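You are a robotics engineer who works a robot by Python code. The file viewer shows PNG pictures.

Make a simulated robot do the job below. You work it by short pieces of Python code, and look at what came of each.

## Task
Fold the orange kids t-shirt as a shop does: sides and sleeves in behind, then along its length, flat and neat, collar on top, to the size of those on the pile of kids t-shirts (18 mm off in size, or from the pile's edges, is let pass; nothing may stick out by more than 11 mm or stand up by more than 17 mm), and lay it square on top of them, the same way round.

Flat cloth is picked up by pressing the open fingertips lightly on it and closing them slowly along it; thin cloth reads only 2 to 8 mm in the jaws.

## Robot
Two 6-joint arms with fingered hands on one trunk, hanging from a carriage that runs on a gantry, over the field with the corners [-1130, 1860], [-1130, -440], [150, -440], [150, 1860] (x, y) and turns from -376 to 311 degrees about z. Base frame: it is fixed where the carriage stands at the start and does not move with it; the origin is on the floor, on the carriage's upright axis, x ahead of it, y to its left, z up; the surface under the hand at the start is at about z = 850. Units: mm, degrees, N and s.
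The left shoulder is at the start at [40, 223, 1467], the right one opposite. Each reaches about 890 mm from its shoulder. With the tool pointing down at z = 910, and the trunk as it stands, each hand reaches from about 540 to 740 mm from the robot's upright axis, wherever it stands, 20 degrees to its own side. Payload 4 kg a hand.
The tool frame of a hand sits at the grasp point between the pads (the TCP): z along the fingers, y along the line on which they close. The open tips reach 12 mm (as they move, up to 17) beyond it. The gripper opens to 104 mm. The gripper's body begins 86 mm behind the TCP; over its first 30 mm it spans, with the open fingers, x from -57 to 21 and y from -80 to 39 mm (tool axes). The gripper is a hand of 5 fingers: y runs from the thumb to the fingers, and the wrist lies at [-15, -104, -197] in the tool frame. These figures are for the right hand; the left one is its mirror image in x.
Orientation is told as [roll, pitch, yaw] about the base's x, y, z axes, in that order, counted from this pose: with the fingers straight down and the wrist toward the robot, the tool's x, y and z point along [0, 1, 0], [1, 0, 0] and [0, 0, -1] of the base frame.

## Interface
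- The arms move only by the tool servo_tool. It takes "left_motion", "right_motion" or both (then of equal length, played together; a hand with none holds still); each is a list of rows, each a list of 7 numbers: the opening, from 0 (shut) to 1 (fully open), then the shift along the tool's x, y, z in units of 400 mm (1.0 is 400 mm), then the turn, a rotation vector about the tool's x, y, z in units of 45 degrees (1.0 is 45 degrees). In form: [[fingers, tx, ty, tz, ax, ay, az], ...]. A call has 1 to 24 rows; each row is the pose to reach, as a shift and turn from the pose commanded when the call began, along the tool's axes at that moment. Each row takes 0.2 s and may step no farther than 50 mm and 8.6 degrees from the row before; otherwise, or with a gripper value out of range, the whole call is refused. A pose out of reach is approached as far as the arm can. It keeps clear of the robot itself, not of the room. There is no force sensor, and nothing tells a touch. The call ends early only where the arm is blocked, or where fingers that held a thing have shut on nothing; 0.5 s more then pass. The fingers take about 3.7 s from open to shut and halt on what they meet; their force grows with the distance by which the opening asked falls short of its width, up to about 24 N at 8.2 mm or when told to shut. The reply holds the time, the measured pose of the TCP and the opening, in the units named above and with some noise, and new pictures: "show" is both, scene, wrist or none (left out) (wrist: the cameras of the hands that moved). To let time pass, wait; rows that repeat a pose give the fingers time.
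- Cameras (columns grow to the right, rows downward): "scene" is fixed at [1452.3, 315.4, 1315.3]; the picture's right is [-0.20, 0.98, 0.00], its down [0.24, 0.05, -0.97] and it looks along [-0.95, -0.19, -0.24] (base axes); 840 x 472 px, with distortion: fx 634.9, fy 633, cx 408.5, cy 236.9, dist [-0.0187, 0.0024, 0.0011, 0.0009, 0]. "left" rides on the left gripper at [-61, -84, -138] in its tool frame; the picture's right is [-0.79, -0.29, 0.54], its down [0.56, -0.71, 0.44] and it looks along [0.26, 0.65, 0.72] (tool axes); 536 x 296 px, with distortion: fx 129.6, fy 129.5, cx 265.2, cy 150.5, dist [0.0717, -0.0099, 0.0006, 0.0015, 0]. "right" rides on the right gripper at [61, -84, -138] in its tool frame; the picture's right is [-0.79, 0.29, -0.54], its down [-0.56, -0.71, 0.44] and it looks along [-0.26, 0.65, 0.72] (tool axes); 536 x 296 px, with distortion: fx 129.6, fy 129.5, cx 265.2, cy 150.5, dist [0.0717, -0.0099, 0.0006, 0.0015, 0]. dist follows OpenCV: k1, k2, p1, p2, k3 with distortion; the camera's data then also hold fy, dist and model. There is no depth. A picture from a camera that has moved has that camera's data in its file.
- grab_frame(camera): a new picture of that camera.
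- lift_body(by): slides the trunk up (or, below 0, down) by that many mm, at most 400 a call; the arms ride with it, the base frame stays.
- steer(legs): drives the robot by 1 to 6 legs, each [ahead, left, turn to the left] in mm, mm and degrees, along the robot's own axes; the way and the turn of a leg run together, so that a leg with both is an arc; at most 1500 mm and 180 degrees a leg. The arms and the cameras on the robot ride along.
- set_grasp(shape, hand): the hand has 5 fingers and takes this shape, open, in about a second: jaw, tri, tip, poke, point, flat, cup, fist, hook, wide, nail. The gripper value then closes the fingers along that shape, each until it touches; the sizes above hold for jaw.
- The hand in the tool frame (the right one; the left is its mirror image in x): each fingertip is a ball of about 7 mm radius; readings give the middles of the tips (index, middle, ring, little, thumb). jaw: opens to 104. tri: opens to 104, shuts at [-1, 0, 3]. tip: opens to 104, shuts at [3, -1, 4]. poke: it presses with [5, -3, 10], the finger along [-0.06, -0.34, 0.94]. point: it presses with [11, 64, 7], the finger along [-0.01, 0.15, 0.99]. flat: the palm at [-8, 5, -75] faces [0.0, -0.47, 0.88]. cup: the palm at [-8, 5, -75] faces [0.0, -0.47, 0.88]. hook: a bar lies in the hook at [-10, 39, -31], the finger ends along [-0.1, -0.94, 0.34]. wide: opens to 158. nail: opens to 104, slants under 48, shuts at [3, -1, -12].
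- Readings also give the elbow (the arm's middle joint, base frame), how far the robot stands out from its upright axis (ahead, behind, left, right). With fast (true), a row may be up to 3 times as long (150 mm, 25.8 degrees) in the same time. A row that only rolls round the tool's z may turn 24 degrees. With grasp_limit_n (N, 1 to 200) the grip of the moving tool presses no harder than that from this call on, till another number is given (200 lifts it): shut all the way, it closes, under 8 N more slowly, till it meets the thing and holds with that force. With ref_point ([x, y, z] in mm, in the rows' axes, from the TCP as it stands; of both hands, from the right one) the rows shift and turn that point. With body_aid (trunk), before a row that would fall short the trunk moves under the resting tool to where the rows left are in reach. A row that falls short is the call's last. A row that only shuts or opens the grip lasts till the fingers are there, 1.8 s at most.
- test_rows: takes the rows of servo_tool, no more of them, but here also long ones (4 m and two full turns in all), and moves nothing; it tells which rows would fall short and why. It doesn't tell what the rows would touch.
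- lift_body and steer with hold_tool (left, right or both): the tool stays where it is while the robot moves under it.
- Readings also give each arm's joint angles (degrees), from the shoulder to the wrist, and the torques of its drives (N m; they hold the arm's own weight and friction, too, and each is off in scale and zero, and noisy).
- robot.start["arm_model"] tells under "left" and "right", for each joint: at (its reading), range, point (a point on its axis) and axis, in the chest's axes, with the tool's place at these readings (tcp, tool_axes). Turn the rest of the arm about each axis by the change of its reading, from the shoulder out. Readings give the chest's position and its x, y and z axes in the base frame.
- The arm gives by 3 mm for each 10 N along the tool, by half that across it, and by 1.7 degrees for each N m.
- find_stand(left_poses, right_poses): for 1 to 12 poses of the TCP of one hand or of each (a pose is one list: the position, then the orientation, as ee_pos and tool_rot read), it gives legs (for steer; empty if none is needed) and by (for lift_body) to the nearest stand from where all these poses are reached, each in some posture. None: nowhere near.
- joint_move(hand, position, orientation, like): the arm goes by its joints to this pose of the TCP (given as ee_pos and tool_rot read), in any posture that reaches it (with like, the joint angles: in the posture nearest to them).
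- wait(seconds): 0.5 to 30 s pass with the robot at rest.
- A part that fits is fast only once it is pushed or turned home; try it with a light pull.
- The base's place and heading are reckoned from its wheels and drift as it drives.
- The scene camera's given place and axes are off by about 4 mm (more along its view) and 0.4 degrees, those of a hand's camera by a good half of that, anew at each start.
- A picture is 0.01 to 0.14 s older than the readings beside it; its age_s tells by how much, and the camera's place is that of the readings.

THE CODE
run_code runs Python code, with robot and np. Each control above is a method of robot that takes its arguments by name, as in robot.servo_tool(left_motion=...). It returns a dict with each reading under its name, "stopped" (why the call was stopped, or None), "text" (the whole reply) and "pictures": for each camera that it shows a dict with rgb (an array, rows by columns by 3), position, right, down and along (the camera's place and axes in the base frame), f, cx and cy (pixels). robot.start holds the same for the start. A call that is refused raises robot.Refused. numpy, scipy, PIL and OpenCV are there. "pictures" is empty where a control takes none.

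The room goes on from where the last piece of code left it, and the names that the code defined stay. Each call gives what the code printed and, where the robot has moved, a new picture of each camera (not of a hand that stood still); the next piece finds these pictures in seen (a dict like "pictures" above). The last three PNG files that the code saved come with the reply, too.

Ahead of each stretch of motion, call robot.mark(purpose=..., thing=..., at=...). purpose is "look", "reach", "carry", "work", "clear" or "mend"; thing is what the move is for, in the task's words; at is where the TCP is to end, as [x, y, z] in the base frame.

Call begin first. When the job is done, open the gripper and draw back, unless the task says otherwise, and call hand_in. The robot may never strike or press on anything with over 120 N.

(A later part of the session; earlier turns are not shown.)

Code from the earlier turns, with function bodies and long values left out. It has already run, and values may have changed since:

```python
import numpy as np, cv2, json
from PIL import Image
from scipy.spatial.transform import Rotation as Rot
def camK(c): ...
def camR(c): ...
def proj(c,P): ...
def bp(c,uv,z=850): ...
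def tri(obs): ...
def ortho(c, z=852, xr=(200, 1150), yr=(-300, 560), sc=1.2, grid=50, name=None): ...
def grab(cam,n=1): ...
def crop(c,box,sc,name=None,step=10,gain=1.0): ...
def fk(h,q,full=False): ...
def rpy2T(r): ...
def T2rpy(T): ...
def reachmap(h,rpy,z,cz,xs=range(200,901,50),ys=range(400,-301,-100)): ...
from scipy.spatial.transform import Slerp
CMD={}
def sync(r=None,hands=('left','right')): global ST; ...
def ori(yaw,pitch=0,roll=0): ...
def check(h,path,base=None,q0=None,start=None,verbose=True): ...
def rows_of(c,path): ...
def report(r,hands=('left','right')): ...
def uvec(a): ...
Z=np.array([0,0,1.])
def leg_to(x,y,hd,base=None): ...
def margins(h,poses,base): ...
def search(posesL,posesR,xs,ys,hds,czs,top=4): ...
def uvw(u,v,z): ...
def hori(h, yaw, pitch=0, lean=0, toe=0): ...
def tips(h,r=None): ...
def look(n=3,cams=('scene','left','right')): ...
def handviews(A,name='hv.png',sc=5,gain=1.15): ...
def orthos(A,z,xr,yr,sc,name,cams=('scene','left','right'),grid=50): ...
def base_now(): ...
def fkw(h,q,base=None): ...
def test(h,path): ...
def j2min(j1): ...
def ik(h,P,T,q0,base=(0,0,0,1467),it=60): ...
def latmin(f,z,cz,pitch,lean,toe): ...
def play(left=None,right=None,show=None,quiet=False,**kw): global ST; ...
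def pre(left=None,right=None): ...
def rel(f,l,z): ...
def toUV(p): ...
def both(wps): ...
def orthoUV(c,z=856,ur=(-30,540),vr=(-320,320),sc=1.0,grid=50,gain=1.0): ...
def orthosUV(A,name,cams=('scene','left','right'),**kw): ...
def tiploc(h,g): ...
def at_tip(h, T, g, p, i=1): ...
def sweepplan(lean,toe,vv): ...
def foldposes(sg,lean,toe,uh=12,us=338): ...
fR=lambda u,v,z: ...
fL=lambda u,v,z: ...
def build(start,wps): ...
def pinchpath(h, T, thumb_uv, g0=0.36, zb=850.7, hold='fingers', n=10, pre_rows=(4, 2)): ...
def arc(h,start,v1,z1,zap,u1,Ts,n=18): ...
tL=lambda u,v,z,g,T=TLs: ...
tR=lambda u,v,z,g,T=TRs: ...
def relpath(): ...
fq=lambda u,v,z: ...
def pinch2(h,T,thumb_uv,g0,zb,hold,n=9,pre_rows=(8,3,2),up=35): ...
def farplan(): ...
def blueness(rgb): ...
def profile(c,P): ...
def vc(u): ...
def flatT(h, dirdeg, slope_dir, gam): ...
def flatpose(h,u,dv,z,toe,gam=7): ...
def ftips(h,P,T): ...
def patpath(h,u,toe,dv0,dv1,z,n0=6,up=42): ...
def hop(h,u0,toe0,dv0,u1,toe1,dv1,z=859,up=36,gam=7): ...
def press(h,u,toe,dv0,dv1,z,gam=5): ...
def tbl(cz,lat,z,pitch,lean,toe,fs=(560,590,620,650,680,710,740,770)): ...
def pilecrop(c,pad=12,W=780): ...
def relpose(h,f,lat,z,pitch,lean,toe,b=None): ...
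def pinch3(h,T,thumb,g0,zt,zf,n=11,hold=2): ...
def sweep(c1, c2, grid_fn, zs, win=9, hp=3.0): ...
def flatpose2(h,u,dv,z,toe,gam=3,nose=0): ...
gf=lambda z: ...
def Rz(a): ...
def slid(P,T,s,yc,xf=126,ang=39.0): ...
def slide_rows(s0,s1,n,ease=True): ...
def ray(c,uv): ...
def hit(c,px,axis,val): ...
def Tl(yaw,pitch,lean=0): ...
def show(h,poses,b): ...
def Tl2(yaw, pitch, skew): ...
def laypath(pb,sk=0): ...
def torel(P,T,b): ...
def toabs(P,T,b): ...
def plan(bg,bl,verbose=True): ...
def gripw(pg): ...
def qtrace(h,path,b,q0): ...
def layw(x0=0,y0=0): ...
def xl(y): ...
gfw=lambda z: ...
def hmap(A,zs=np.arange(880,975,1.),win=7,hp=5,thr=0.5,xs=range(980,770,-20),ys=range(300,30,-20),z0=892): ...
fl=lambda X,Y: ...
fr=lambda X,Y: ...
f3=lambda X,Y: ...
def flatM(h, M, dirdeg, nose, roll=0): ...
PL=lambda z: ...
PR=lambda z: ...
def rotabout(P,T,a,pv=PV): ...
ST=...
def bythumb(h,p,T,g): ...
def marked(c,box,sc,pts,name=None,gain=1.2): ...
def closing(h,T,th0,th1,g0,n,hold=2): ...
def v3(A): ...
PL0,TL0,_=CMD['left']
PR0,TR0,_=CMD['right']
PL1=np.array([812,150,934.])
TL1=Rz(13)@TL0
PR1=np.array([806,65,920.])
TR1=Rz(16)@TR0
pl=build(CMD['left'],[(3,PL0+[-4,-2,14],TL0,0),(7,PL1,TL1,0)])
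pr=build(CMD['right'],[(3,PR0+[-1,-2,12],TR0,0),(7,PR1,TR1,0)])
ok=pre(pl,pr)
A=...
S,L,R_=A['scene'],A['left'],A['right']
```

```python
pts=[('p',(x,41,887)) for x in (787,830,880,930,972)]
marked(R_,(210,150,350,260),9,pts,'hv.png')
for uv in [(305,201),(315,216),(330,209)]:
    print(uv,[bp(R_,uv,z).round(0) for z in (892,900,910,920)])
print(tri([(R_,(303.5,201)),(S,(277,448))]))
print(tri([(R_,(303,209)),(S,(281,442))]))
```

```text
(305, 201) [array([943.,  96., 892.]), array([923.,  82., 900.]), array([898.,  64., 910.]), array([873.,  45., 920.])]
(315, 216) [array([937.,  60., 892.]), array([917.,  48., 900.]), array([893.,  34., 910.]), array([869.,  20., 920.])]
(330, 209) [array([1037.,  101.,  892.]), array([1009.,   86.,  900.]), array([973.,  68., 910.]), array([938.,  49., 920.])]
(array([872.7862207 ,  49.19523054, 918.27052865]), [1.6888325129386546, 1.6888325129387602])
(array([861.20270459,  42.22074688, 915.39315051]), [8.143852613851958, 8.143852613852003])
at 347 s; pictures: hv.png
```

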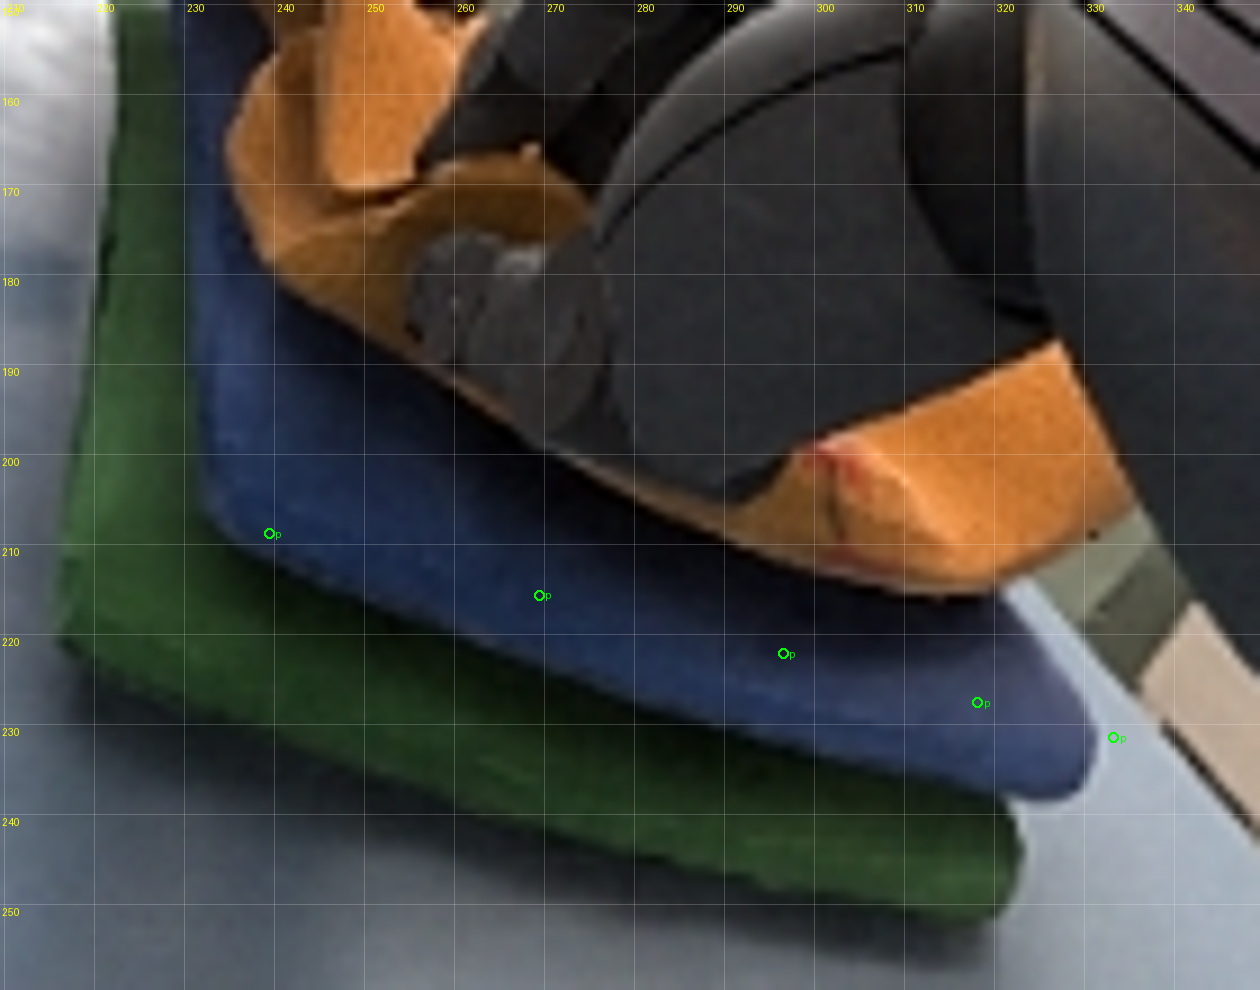

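```python
def thumb_of(h): return CMD[h][0]+CMD[h][1]@tiploc(h,0.06)[4]
PL2=np.array([814,153,914.]); PR2=np.array([806,62,903.])
pl=build(CMD['left'],[(5,PL2,TL1,0)]); pr=build(CMD['right'],[(5,PR2,TR1,0)])
tl=PL2+TL1@tiploc('left',0.06)[4]; tr=PR2+TR1@tiploc('right',0.12)[4]; print(tl,tr)
TL3=hori('left',0,42,6,40)
n=8
for k in range(1,n+1):
    s=k/n; g=0.12+0.28*s
    T=Slerp([0,1],Rot.from_matrix([TL1,TL3]))(s).as_matrix()
    d=np.clip((s-0.3)/0.7,0,1)
    pl.append((bythumb('left',tl+[-11*d,0,0],T,max(0.06,g-0.08)),T,g))
    pr.append((bythumb('right',tr+[-1*d,-5*d,0],TR1,max(0.12,g-0.06)),TR1,g))
pl+=build(pl[-1],[(2,bythumb('left',tl+[-18,1,6],TL3,0.42),TL3,0.45),(4,bythumb('left',tl+[-50,12,14],TL3,0.45),TL3,0.45)])
pr+=build(pr[-1],[(2,bythumb('right',tr+[-3,-16,2],TR1,0.42),TR1,0.45),(4,bythumb('right',tr+[-10,-45,14],TR1,0.45),TR1,0.45)])
VL=(np.array([850,300,1020.]),hori('left',0,3,15,20),0.45); VR=(np.array([850,0,1020.]),hori('right',0,3,15,26),0.45)
pl+=build(pl[-1],[(3,pl[-1][0]+[0,20,45],TL3,0.45),(7,*VL)])
pr+=build(pr[-1],[(3,pr[-1][0]+[5,-8,45],hori('right',0,30,8,60),0.45),(7,*VR)])
ok=pre(pl,pr); print(ok)
```

```text
[809.50345162 155.70915327 905.84251143] [803.14195834  54.0956318  893.10940011]
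left: rows 29 margin 1.9 at 0 q=[ 24. -12.   0.  91.  41. -52. -43.] err 0.0 step 27.5mm 6.1deg dq 7.5 elbow z 939
right: rows 29 margin 16.0 at 28 q=[ 56.  -7.   0.  68.  21. -89. -10.] err 0.0 step 17.8mm 6.0deg dq 7.7 elbow z 1009
True
at 347 s; pictures: scene
```

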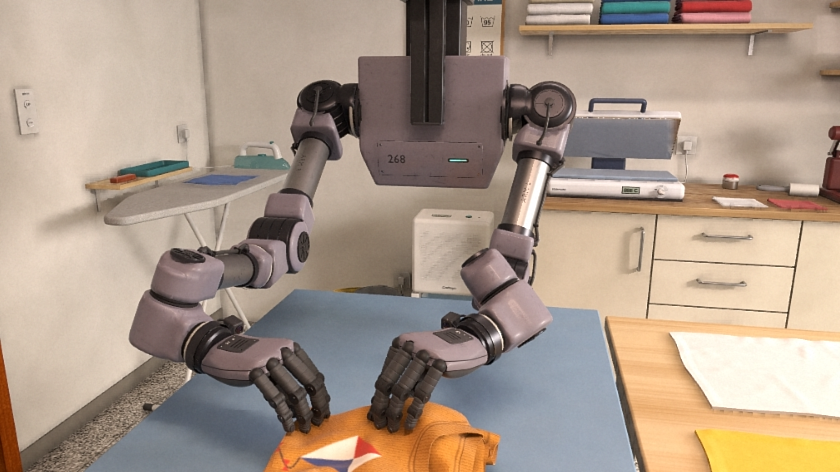

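```python
pr=[(P+Z*3*min(1,(i+1)/5),T,g) for i,(P,T,g) in enumerate(pr)]
r=play(pl[:19],pr[:19]); A=look(3); print(tips('left').round(0)); print(tips('right').round(0)); v3(A)
```

```text
t 351.3 stopped None base [143.0, 105.2, 0.6] chest 1245.5
  left [776.3, 154.1, 943.0] [-5.7, -42.0, -40.0] w 46.2 dev [ 0.5 -0.3  0.2] q [20.8, -9.4, 0.0, 98.5, 45.6, -60.2, -42.9]
  right [800.4, 30.1, 931.9] [6.0, -38.0, 72.1] w 47.0 dev [-0.  -0.4  0.3] q [45.1, 4.5, 0.0, 60.3, 75.9, -83.5, -67.1]
[[789. 132. 960.]
 [802. 145. 959.]
 [814. 160. 961.]
 [824. 181. 968.]
 [760. 167. 920.]]
[[800.  57. 947.]
 [818.  53. 947.]
 [836.  46. 949.]
 [855.  34. 956.]
 [793.   8. 910.]]
at 351 s; pictures: scene, right, left, s.png, hv.png, o.png
```

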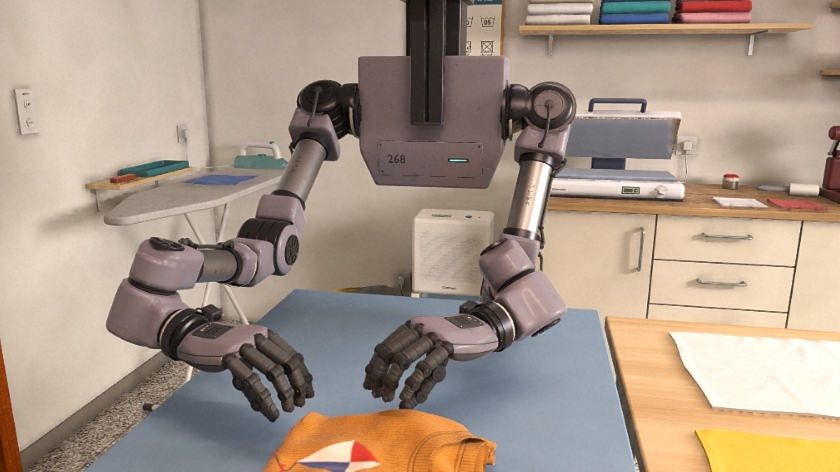

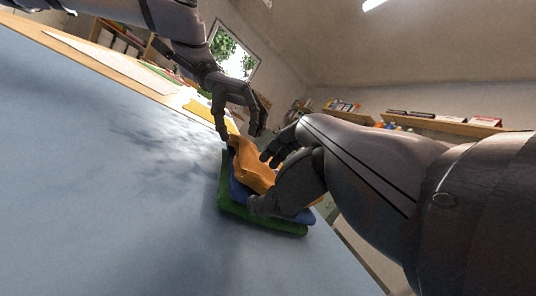

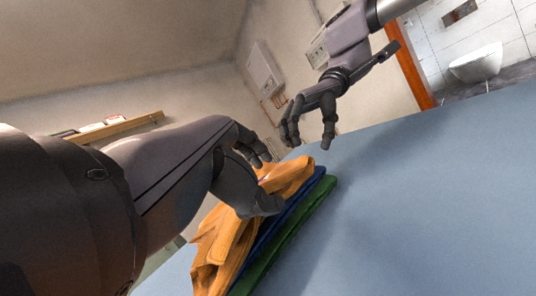

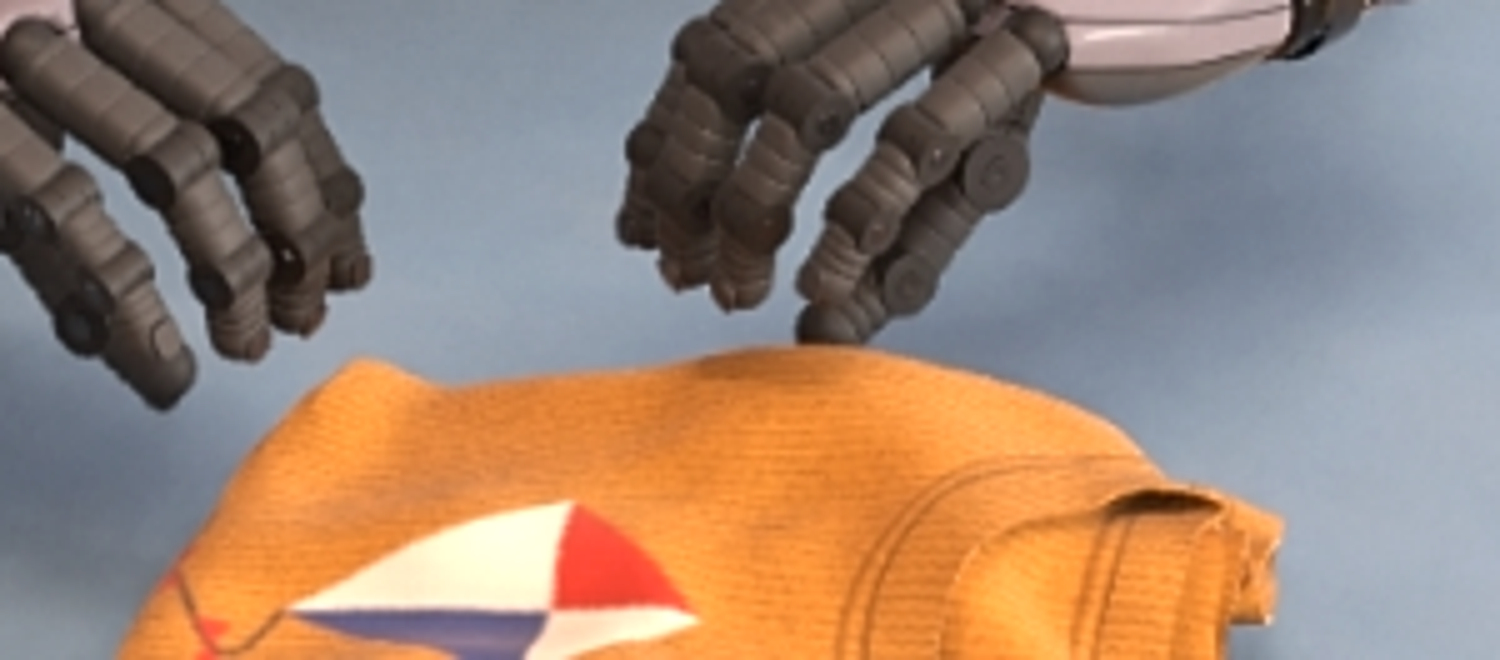

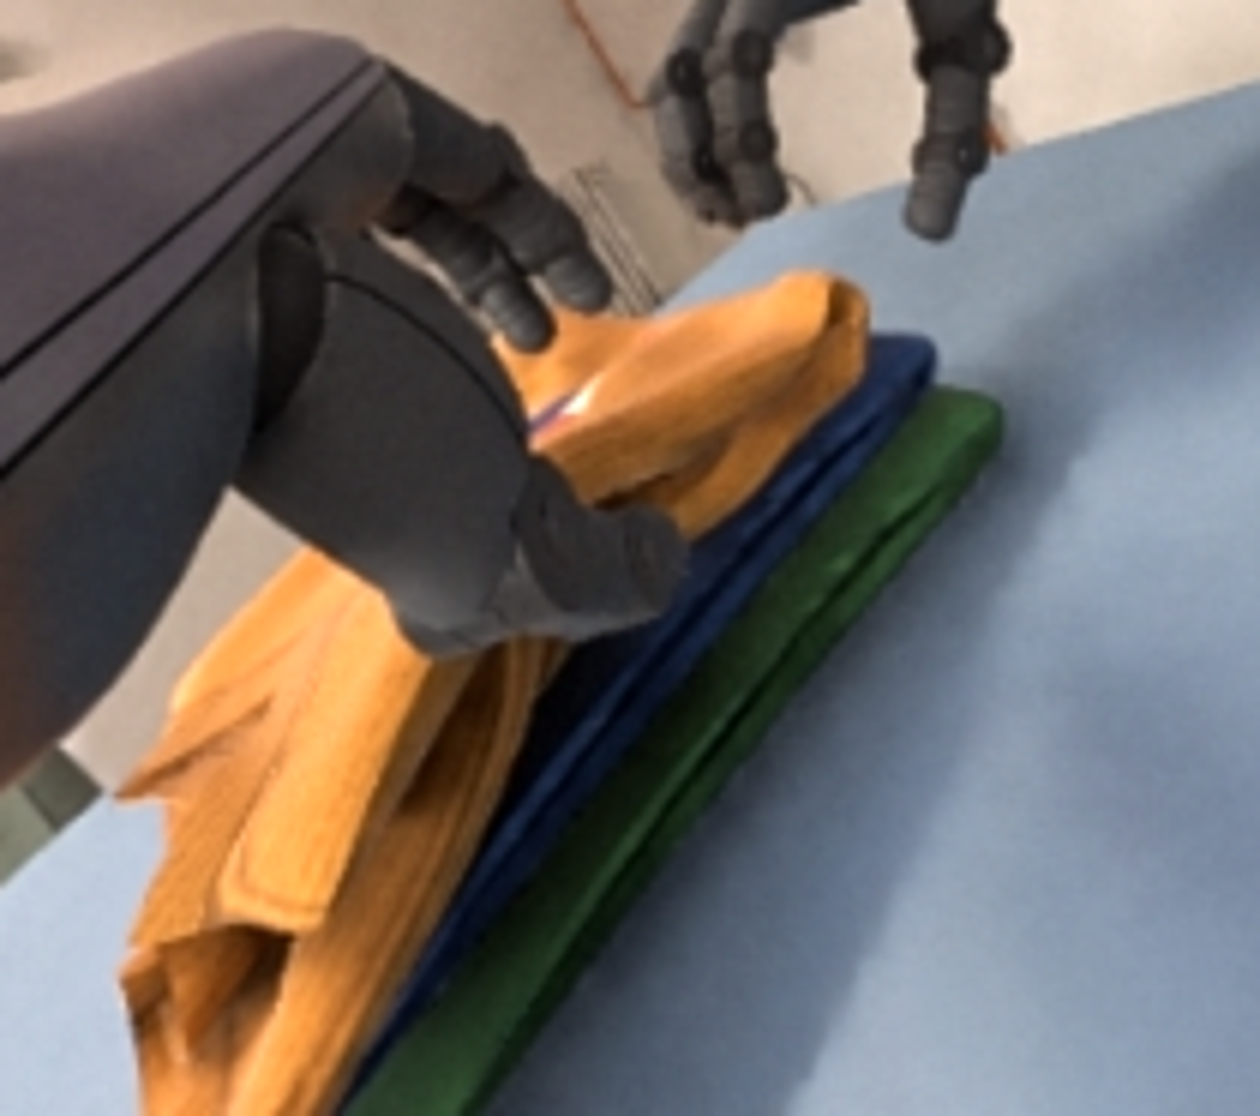

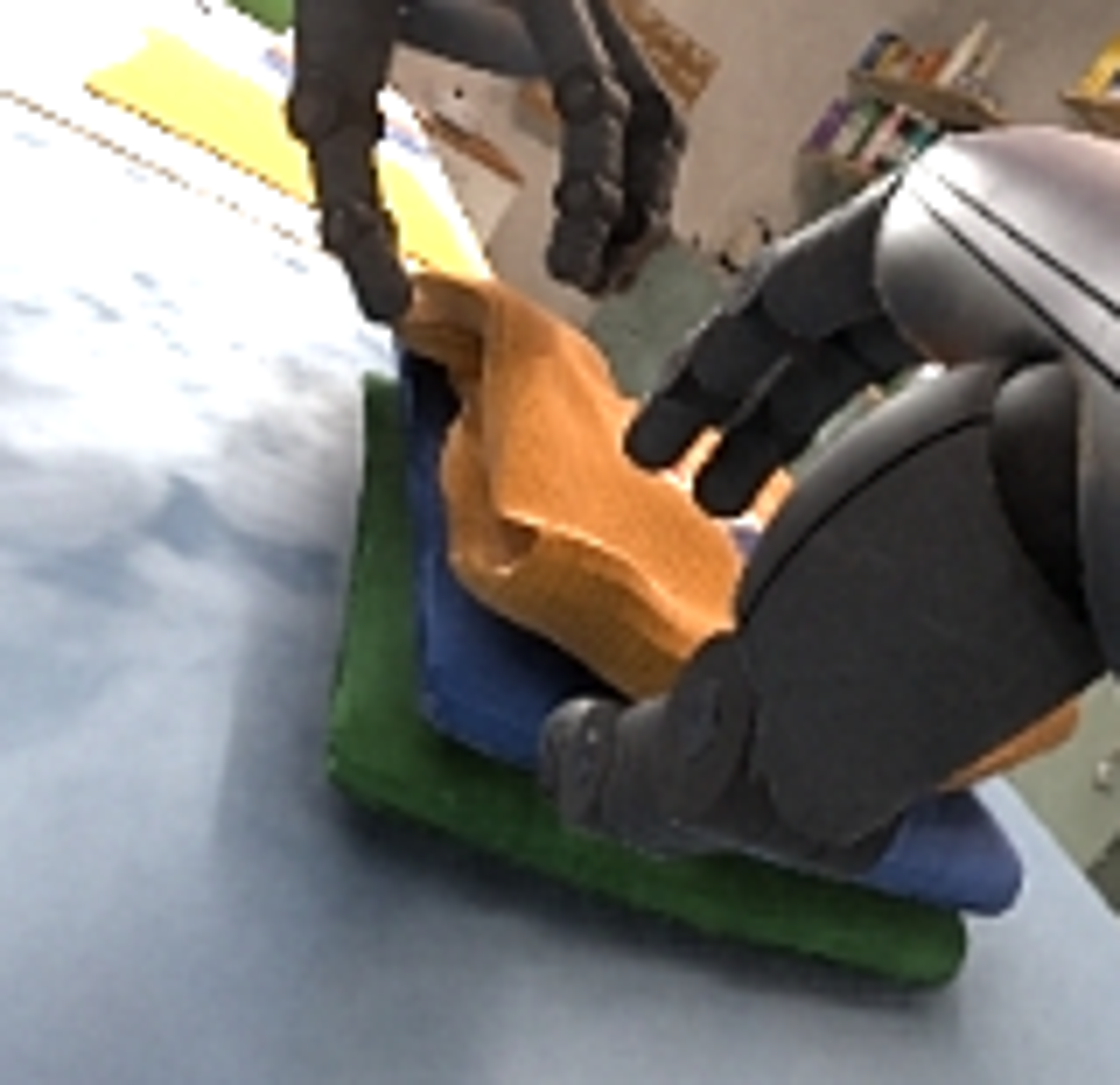

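```python
robot.mark(purpose='mend',thing='orange t-shirt on the pile',at=[850,300,1020])
r=play(pl[19:],pr[19:]); A=look(4)
handviews(A); orthos(A,912,(740,1020),(0,340),1.8,'o.png'); crop(A['scene'],(240,380,540,472),5,'s.png',step=0,gain=1.05)
Hm,Sc=hmap(A,z0=887)
```

```text
t 353.8 stopped None base [143.0, 105.2, 0.6] chest 1245.4
  left [849.5, 299.8, 1020.0] [-15.2, -2.8, -20.1] w 46.2 dev [-0.5 -0.2  0. ] q [54.9, 1.4, 0.0, 69.7, 26.2, -89.6, -8.6]
  right [849.3, -0.6, 1023.6] [15.2, -3.0, 25.8] w 47.0 dev [-0.7 -0.6  0.6] q [55.7, -6.9, 0.0, 68.4, 21.1, -89.4, -9.5]
y     300  280  260  240  220  200  180  160  140  120  100   80   60   40
980     62   80    .    .   67   62   62   62   62   62   63   73    .    .
960     63   81    .    .   80   83   81   79   79   87   81   86    .   23
940     63   78   47    .   37   41   26   32   28   29    .    .    .    .
920     61   78   20   20   21   24   25   29   28   31   35    .    .    .
900     56   18   18    .   21   22    .   30   29   29   25   21   21    .
880     57    .    .   18   22   23    .   28   27   27   23   22   22    .
860      .    .    .   42    .    .    .   29   32   33   33   26    .   13
840      .    .    .    .    .    .   35   34   34   35   35    .    .    .
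820     22    .    .    .    .    .    .    .    .    .    .    .    .    .
800     79    .    .    .    .   40   35   29   18   27   33   26    .   24
780      .    .    .    .    .   39   32   29   19   18    2   -7    .    .
at 354 s; pictures: scene, right, left, hv.png, o.png, s.png
```

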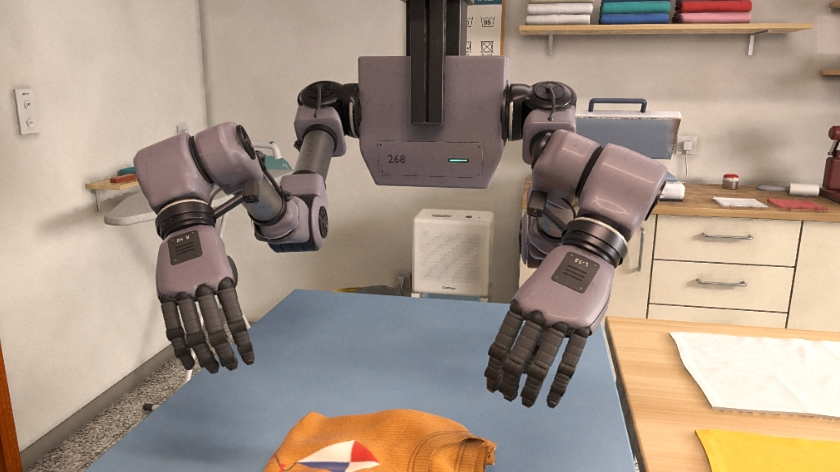

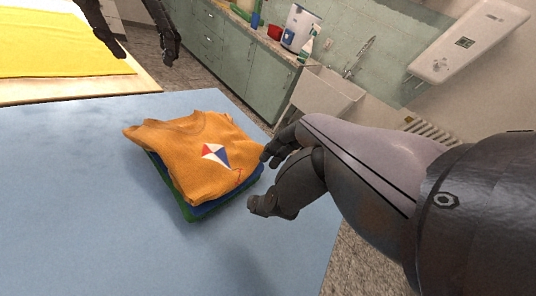

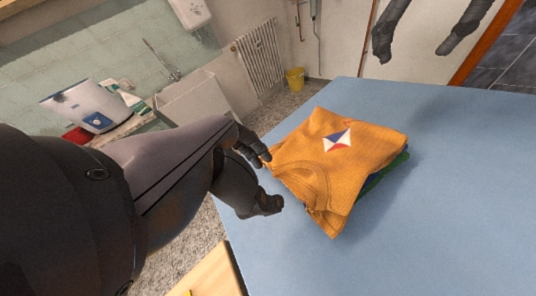

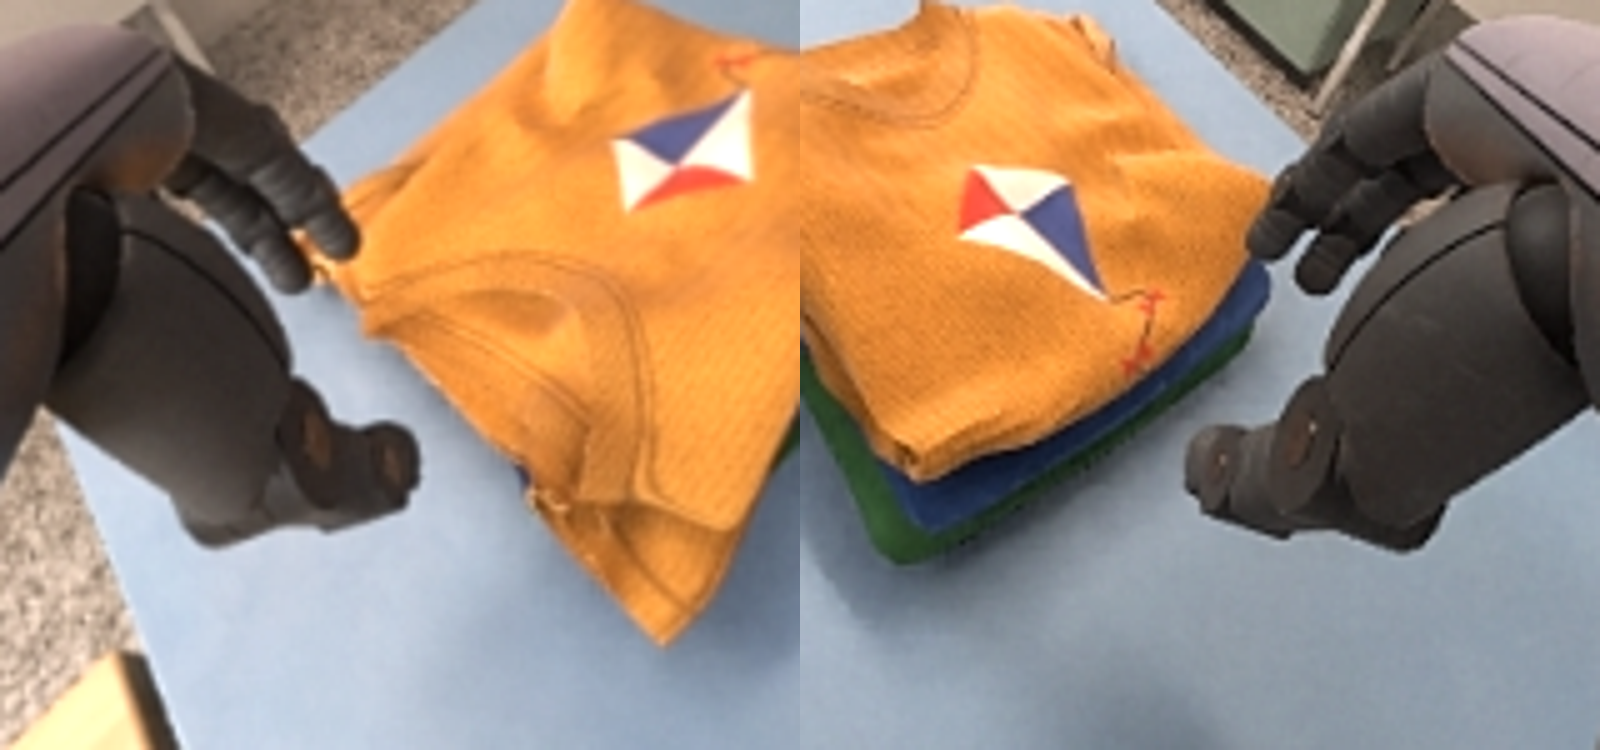

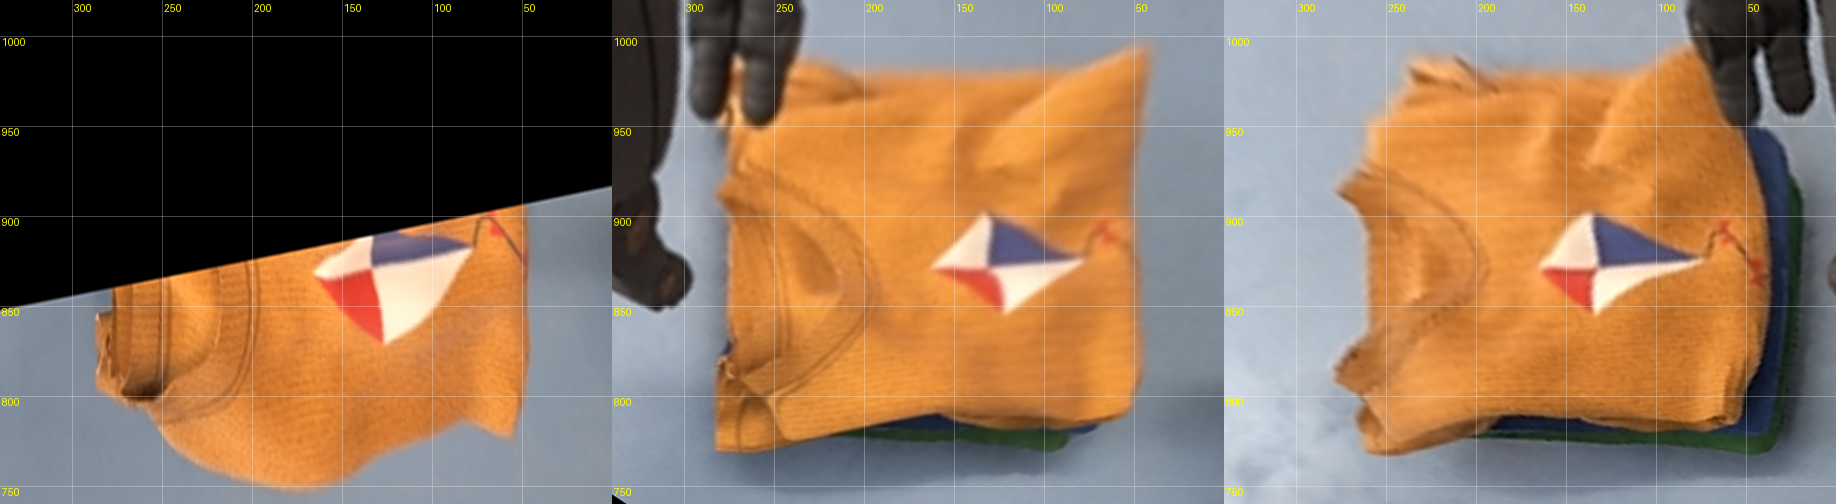

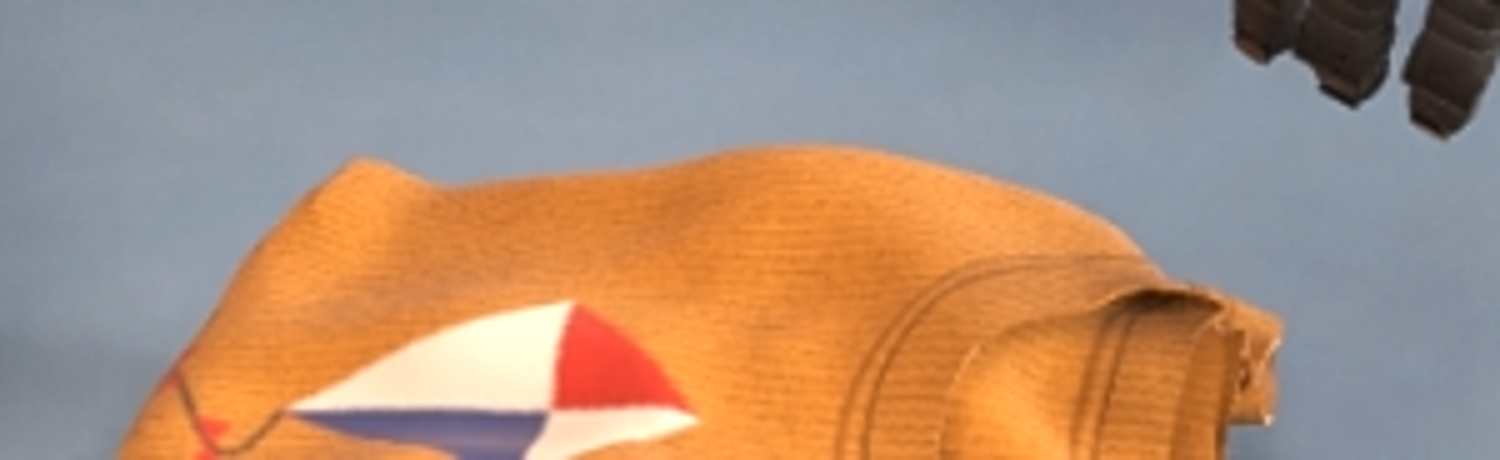

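```python
marked(A['left'],(250,95,420,250),8,[],'hv.png',gain=1.05); marked(A['right'],(112,95,280,230),8,[],'o.png',gain=1.15)
```

```text
at 354 s; pictures: hv.png, o.png
```

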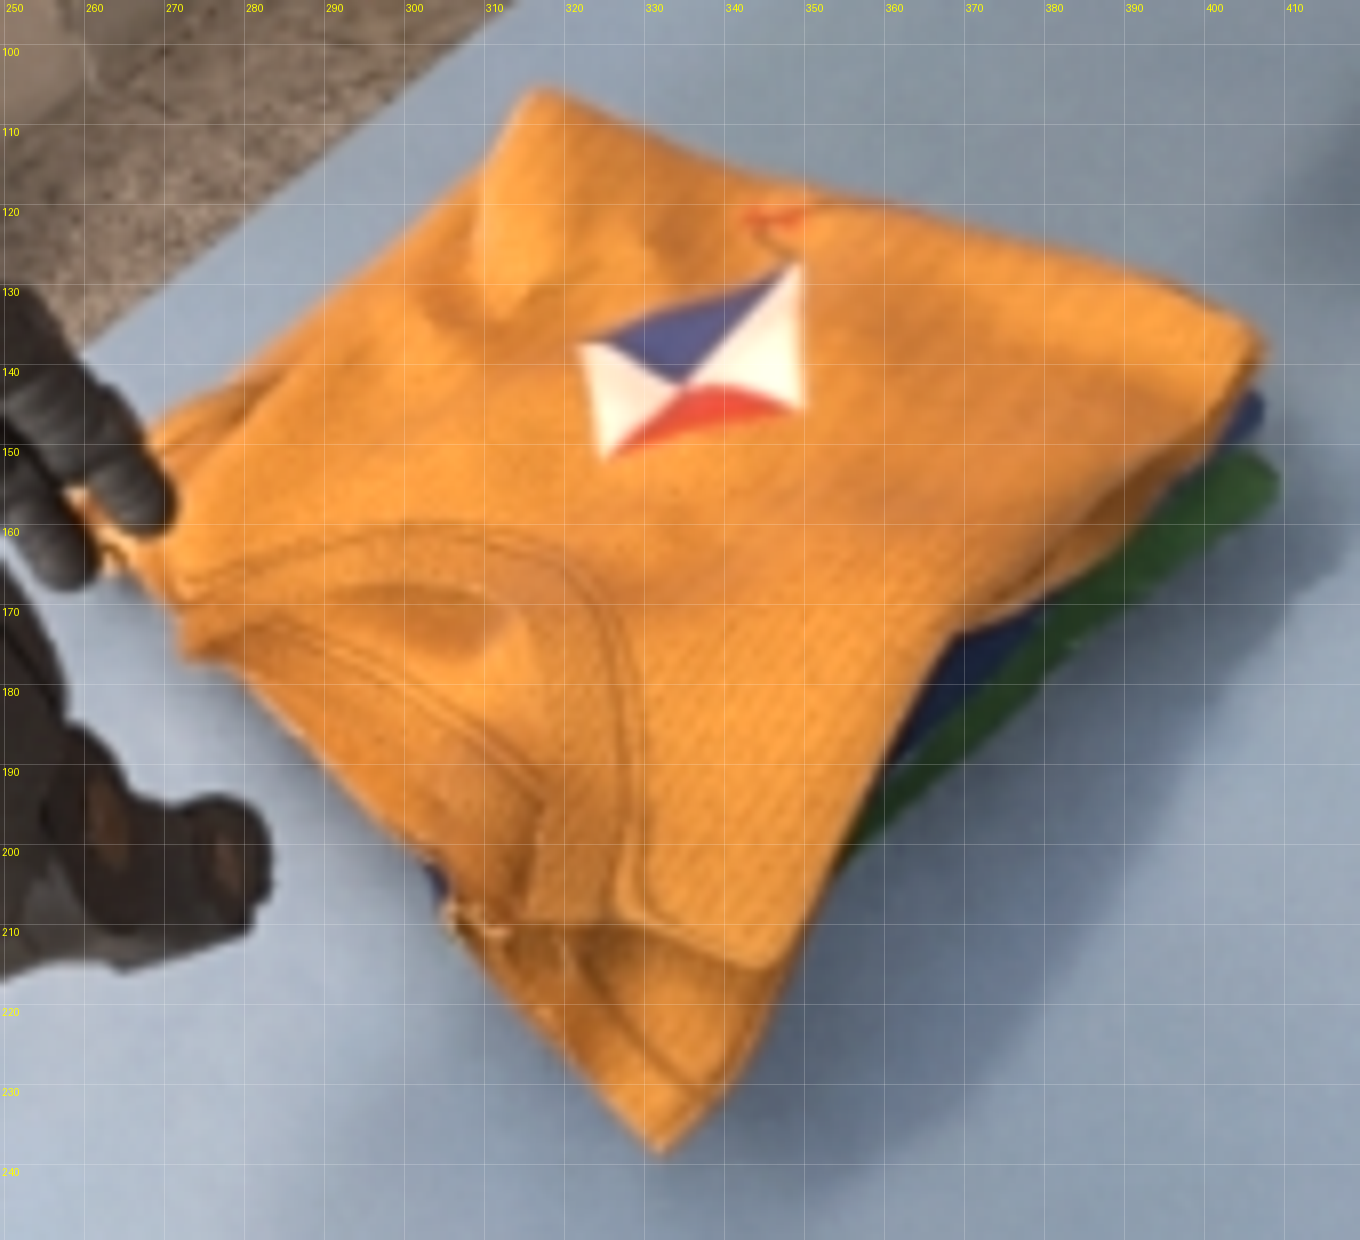

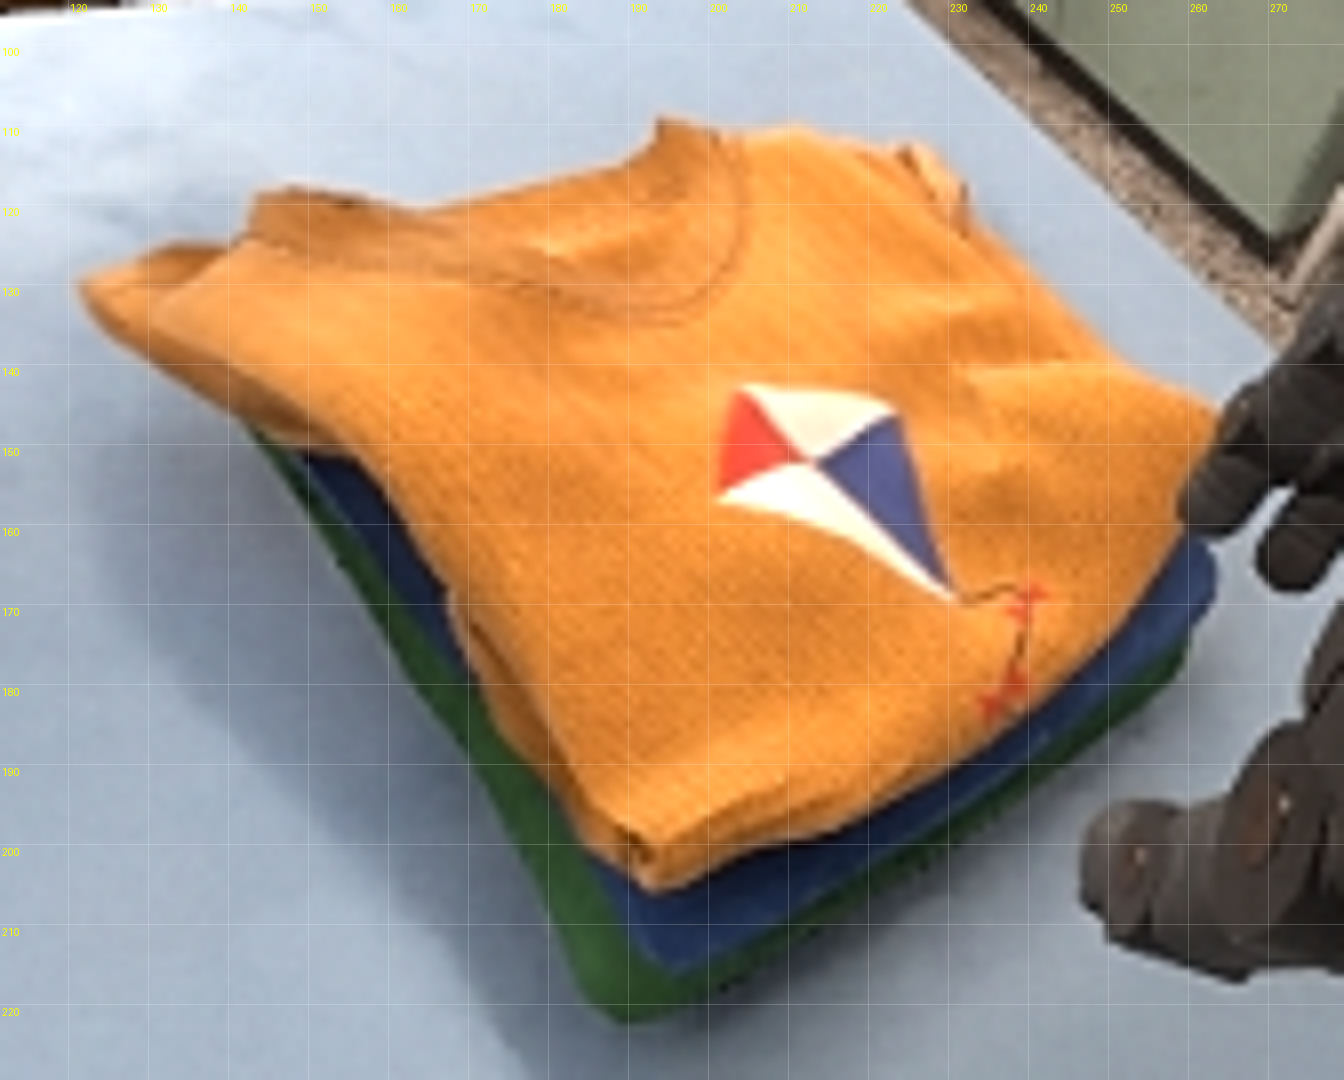

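```python
S,L,R_=A['scene'],A['left'],A['right']
for nm,obs in [('hem near',[(L,(332,238)),(R_,(121.5,130))]),('shoulder near',[(L,(345,215)),(R_,(131,133))]),('collar near',[(L,(309,210)),(R_,(143.5,118.5))]),('collar far',[(L,(272.5,176)),(R_,(193.5,109.5))]),
  ('far fold',[(L,(317,105.5)),(R_,(265,147))]),('near fold top',[(L,(405,135)),(R_,(190,199))]),('near fold low',[(L,(407,139)),(R_,(193,205))]),('kite top',[(L,(324.5,152)),(R_,(203.5,142.5))]),('kite bot',[(L,(349.5,127.5)),(R_,(231,169.5))]),
  ('kite near',[(L,(350,145.5)),(R_,(201,157))]),('kite far',[(L,(322,137.5)),(R_,(223.5,146))]),('blue corner',[(L,(407,146)),(R_,(196,215))]),('green corner',[(L,(409,154)),(R_,(189,221))]),('far flap',[(L,(285,141.5)),(R_,(232,124))]),('far sh',[(L,(266,163)),(R_,(211,110.5))]),('far sh2',[(L,(259,156)),(R_,(226,112.5))]),('edge pinch',[(L,(368,173)),(R_,(157,153))])]:
    p,e=tri(obs); print(nm,p.round(0),np.round(e,1))
orthos(A,905,(740,1020),(0,340),2.6,'o.png',cams=('left','right'),grid=20)
```

```text
hem near [770. 279. 894.] [1. 1.]
shoulder near [776. 243. 916.] [0.2 0.2]
collar near [811. 277. 915.] [3.5 3.5]
collar far [914. 280. 909.] [0.8 0.8]
far fold [971.  66. 936.] [1.1 1.1]
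near fold top [789.  65. 924.] [3.1 3.1]
near fold low [787.  58. 910.] [0.9 0.9]
kite top [870. 165. 914.] [0.7 0.7]
kite bot [877.  75. 909.] [0.5 0.5]
kite near [842. 128. 922.] [0.2 0.2]
kite far [901. 134. 914.] [0.1 0.1]
blue corner [784.  47. 882.] [0.3 0.3]
green corner [773.  50. 866.] [0.8 0.8]
far flap [971. 191. 908.] [1.4 1.4]
far sh [958. 268. 903.] [1. 1.]
far sh2 [1011.  265.  884.] [0.5 0.5]
edge pinch [788. 169. 930.] [1.2 1.2]
at 354 s; pictures: o.png
```

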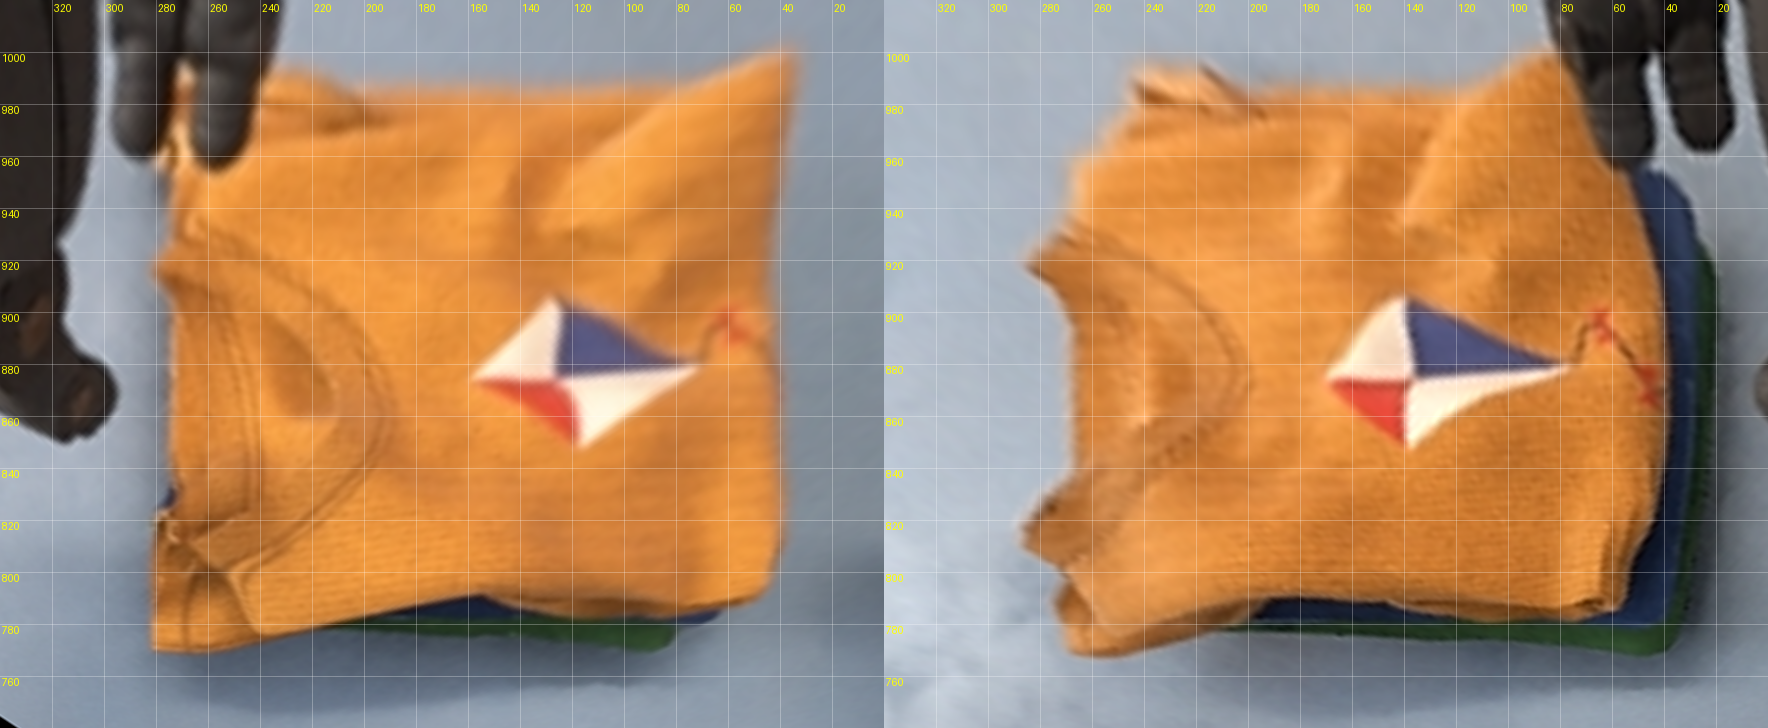

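```python
a_=marked(A['right'],(195,100,250,145),16,[],gain=1.0); b_=marked(A['left'],(250,130,305,175),16,[],gain=1.0)
o=Image.new('RGB',(a_.width*2,a_.height)); o.paste(a_,(0,0)); o.paste(b_,(a_.width,0)); o.save('hv.png')
def camof(h,P,T):
    sg=-1 if h=='left' else 1
    c=dict(A[h]); Tn=rpy2T(ST[h+'_tool_rot']); Pn=np.array(ST[h+'_ee_pos'])
    c['position']=P+T@Tn.T@(np.array(A[h]['position'])-Pn)
    for k in ('right','down','along'): c[k]=T@Tn.T@np.array(A[h][k])
    return c
tg=np.array([[1000,255,890],[960,270,905],[880,280,900],[770,280,894],[975,60,930]],float)
for P,args in [((890,380,950),(15,0,35)),((890,380,940),(25,0,45)),((900,400,930),(30,-10,55)),((880,400,960),(10,0,50)),((900,380,960),(20,-15,40)),((910,360,950),(25,-20,30)),((920,400,920),(40,-20,45))]:
    T=hori('left',0,*args); c=camof('left',np.array(P,float),T)
    q,e,mg=ik('left',np.array(P,float),T,np.array(ST['left_joint angles']),base_now())
    print(P,args,'cam',c['position'].round(0),'mg',round(mg),round(e),proj(c,tg).round(0).tolist())
```

```text
(890, 380, 950) (15, 0, 35) cam [ 760.  396. 1061.] mg 33 0 [[284.0, 133.0], [290.0, 135.0], [324.0, 143.0], [447.0, 160.0], [326.0, 62.0]]
(890, 380, 940) (25, 0, 45) cam [ 753.  431. 1029.] mg 38 0 [[279.0, 146.0], [284.0, 144.0], [317.0, 145.0], [428.0, 137.0], [310.0, 88.0]]
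(900, 400, 930) (30, -10, 55) cam [755. 462. 996.] mg 33 0 [[283.0, 144.0], [287.0, 138.0], [319.0, 128.0], [426.0, 84.0], [305.0, 88.0]]
(880, 400, 960) (10, 0, 50) cam [ 766.  442. 1080.] mg 32 0 [[268.0, 135.0], [275.0, 134.0], [307.0, 134.0], [389.0, 127.0], [290.0, 73.0]]
(900, 380, 960) (20, -15, 40) cam [ 749.  384. 1041.] mg 30 0 [[296.0, 134.0], [300.0, 134.0], [337.0, 136.0], [507.0, 126.0], [328.0, 51.0]]
(910, 360, 950) (25, -20, 30) cam [ 753.  330. 1013.] mg 21 0 [[307.0, 133.0], [308.0, 135.0], [346.0, 147.0], [-10000.0, -10000.0], [360.0, 19.0]]
(920, 400, 920) (40, -20, 45) cam [752. 420. 949.] mg 36 0 [[309.0, 132.0], [310.0, 126.0], [345.0, 109.0], [566.0, -17.0], [346.0, 56.0]]
at 354 s; pictures: hv.png
```

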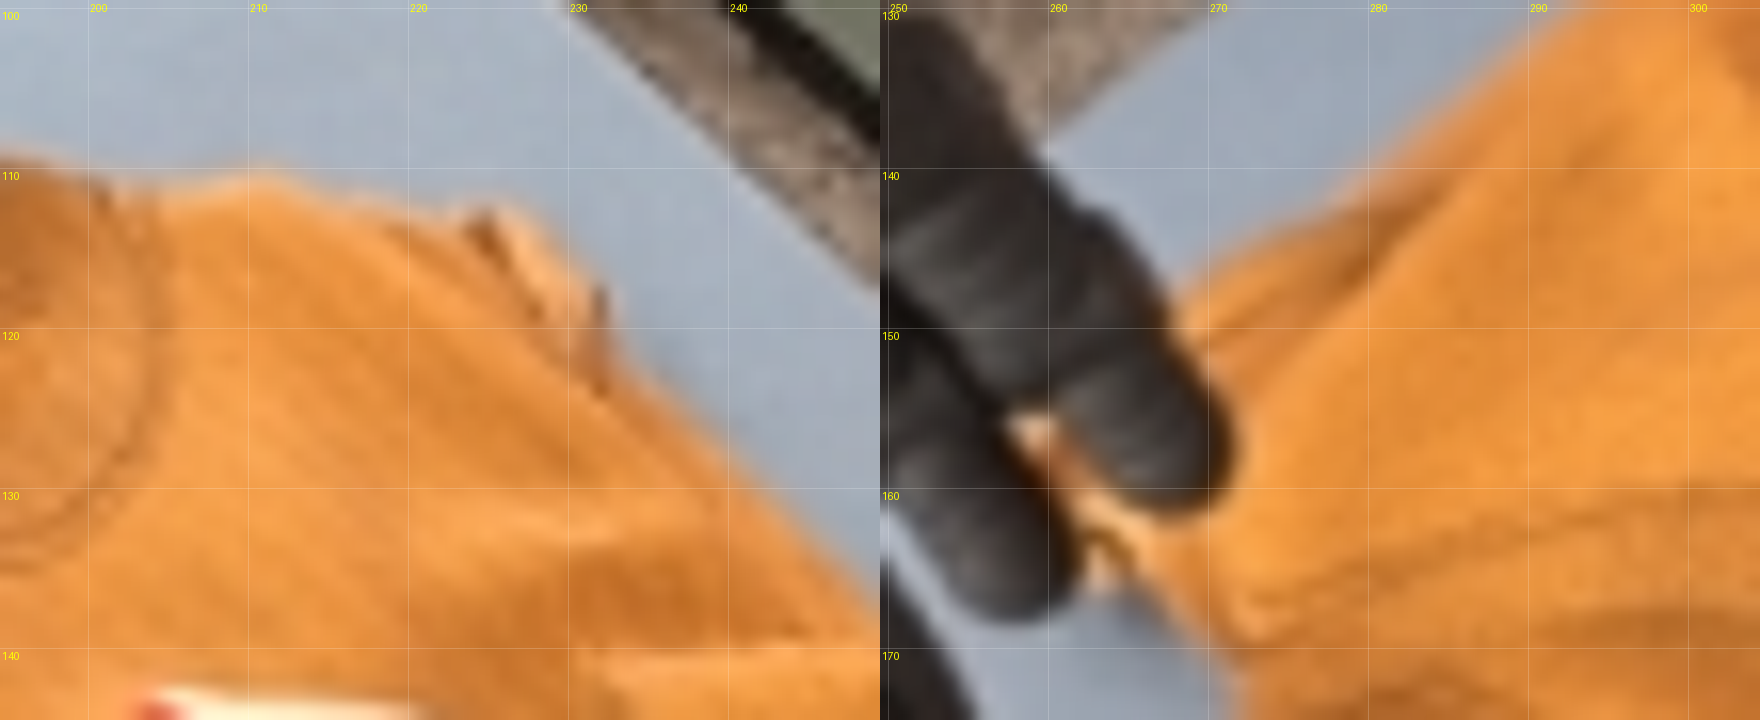

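```python
A0=A
robot.mark(purpose='mend',thing='collar end of the orange t-shirt',at=[895,375,950])
pl=build(CMD['left'],[(7,np.array([895,375,950.]),hori('left',0,25,-8,42),0.45)])
if pre(pl): r=play(pl)
A=look(4)
marked(A['left'],(265,60,480,200),7,[],'hv.png',gain=1.1); marked(A['left'],(270,110,350,165),16,[],'o.png',gain=1.1)
```

```text
left: rows 7 margin 25.4 at 0 q=[ 53.   2.   0.  71.  28. -86. -13.] err 0.0 step 19.9mm 5.0deg dq 7.1 elbow z 1038
t 355.5 stopped None base [143.0, 105.2, 0.6] chest 1245.5
  left [895.3, 375.1, 950.1] [8.2, -24.8, -42.2] w 46.2 dev [0.3 0.1 0.1] q [47.1, 11.7, 0.0, 63.9, 49.0, -63.0, -51.6]
at 356 s; pictures: scene, left, hv.png, o.png
```

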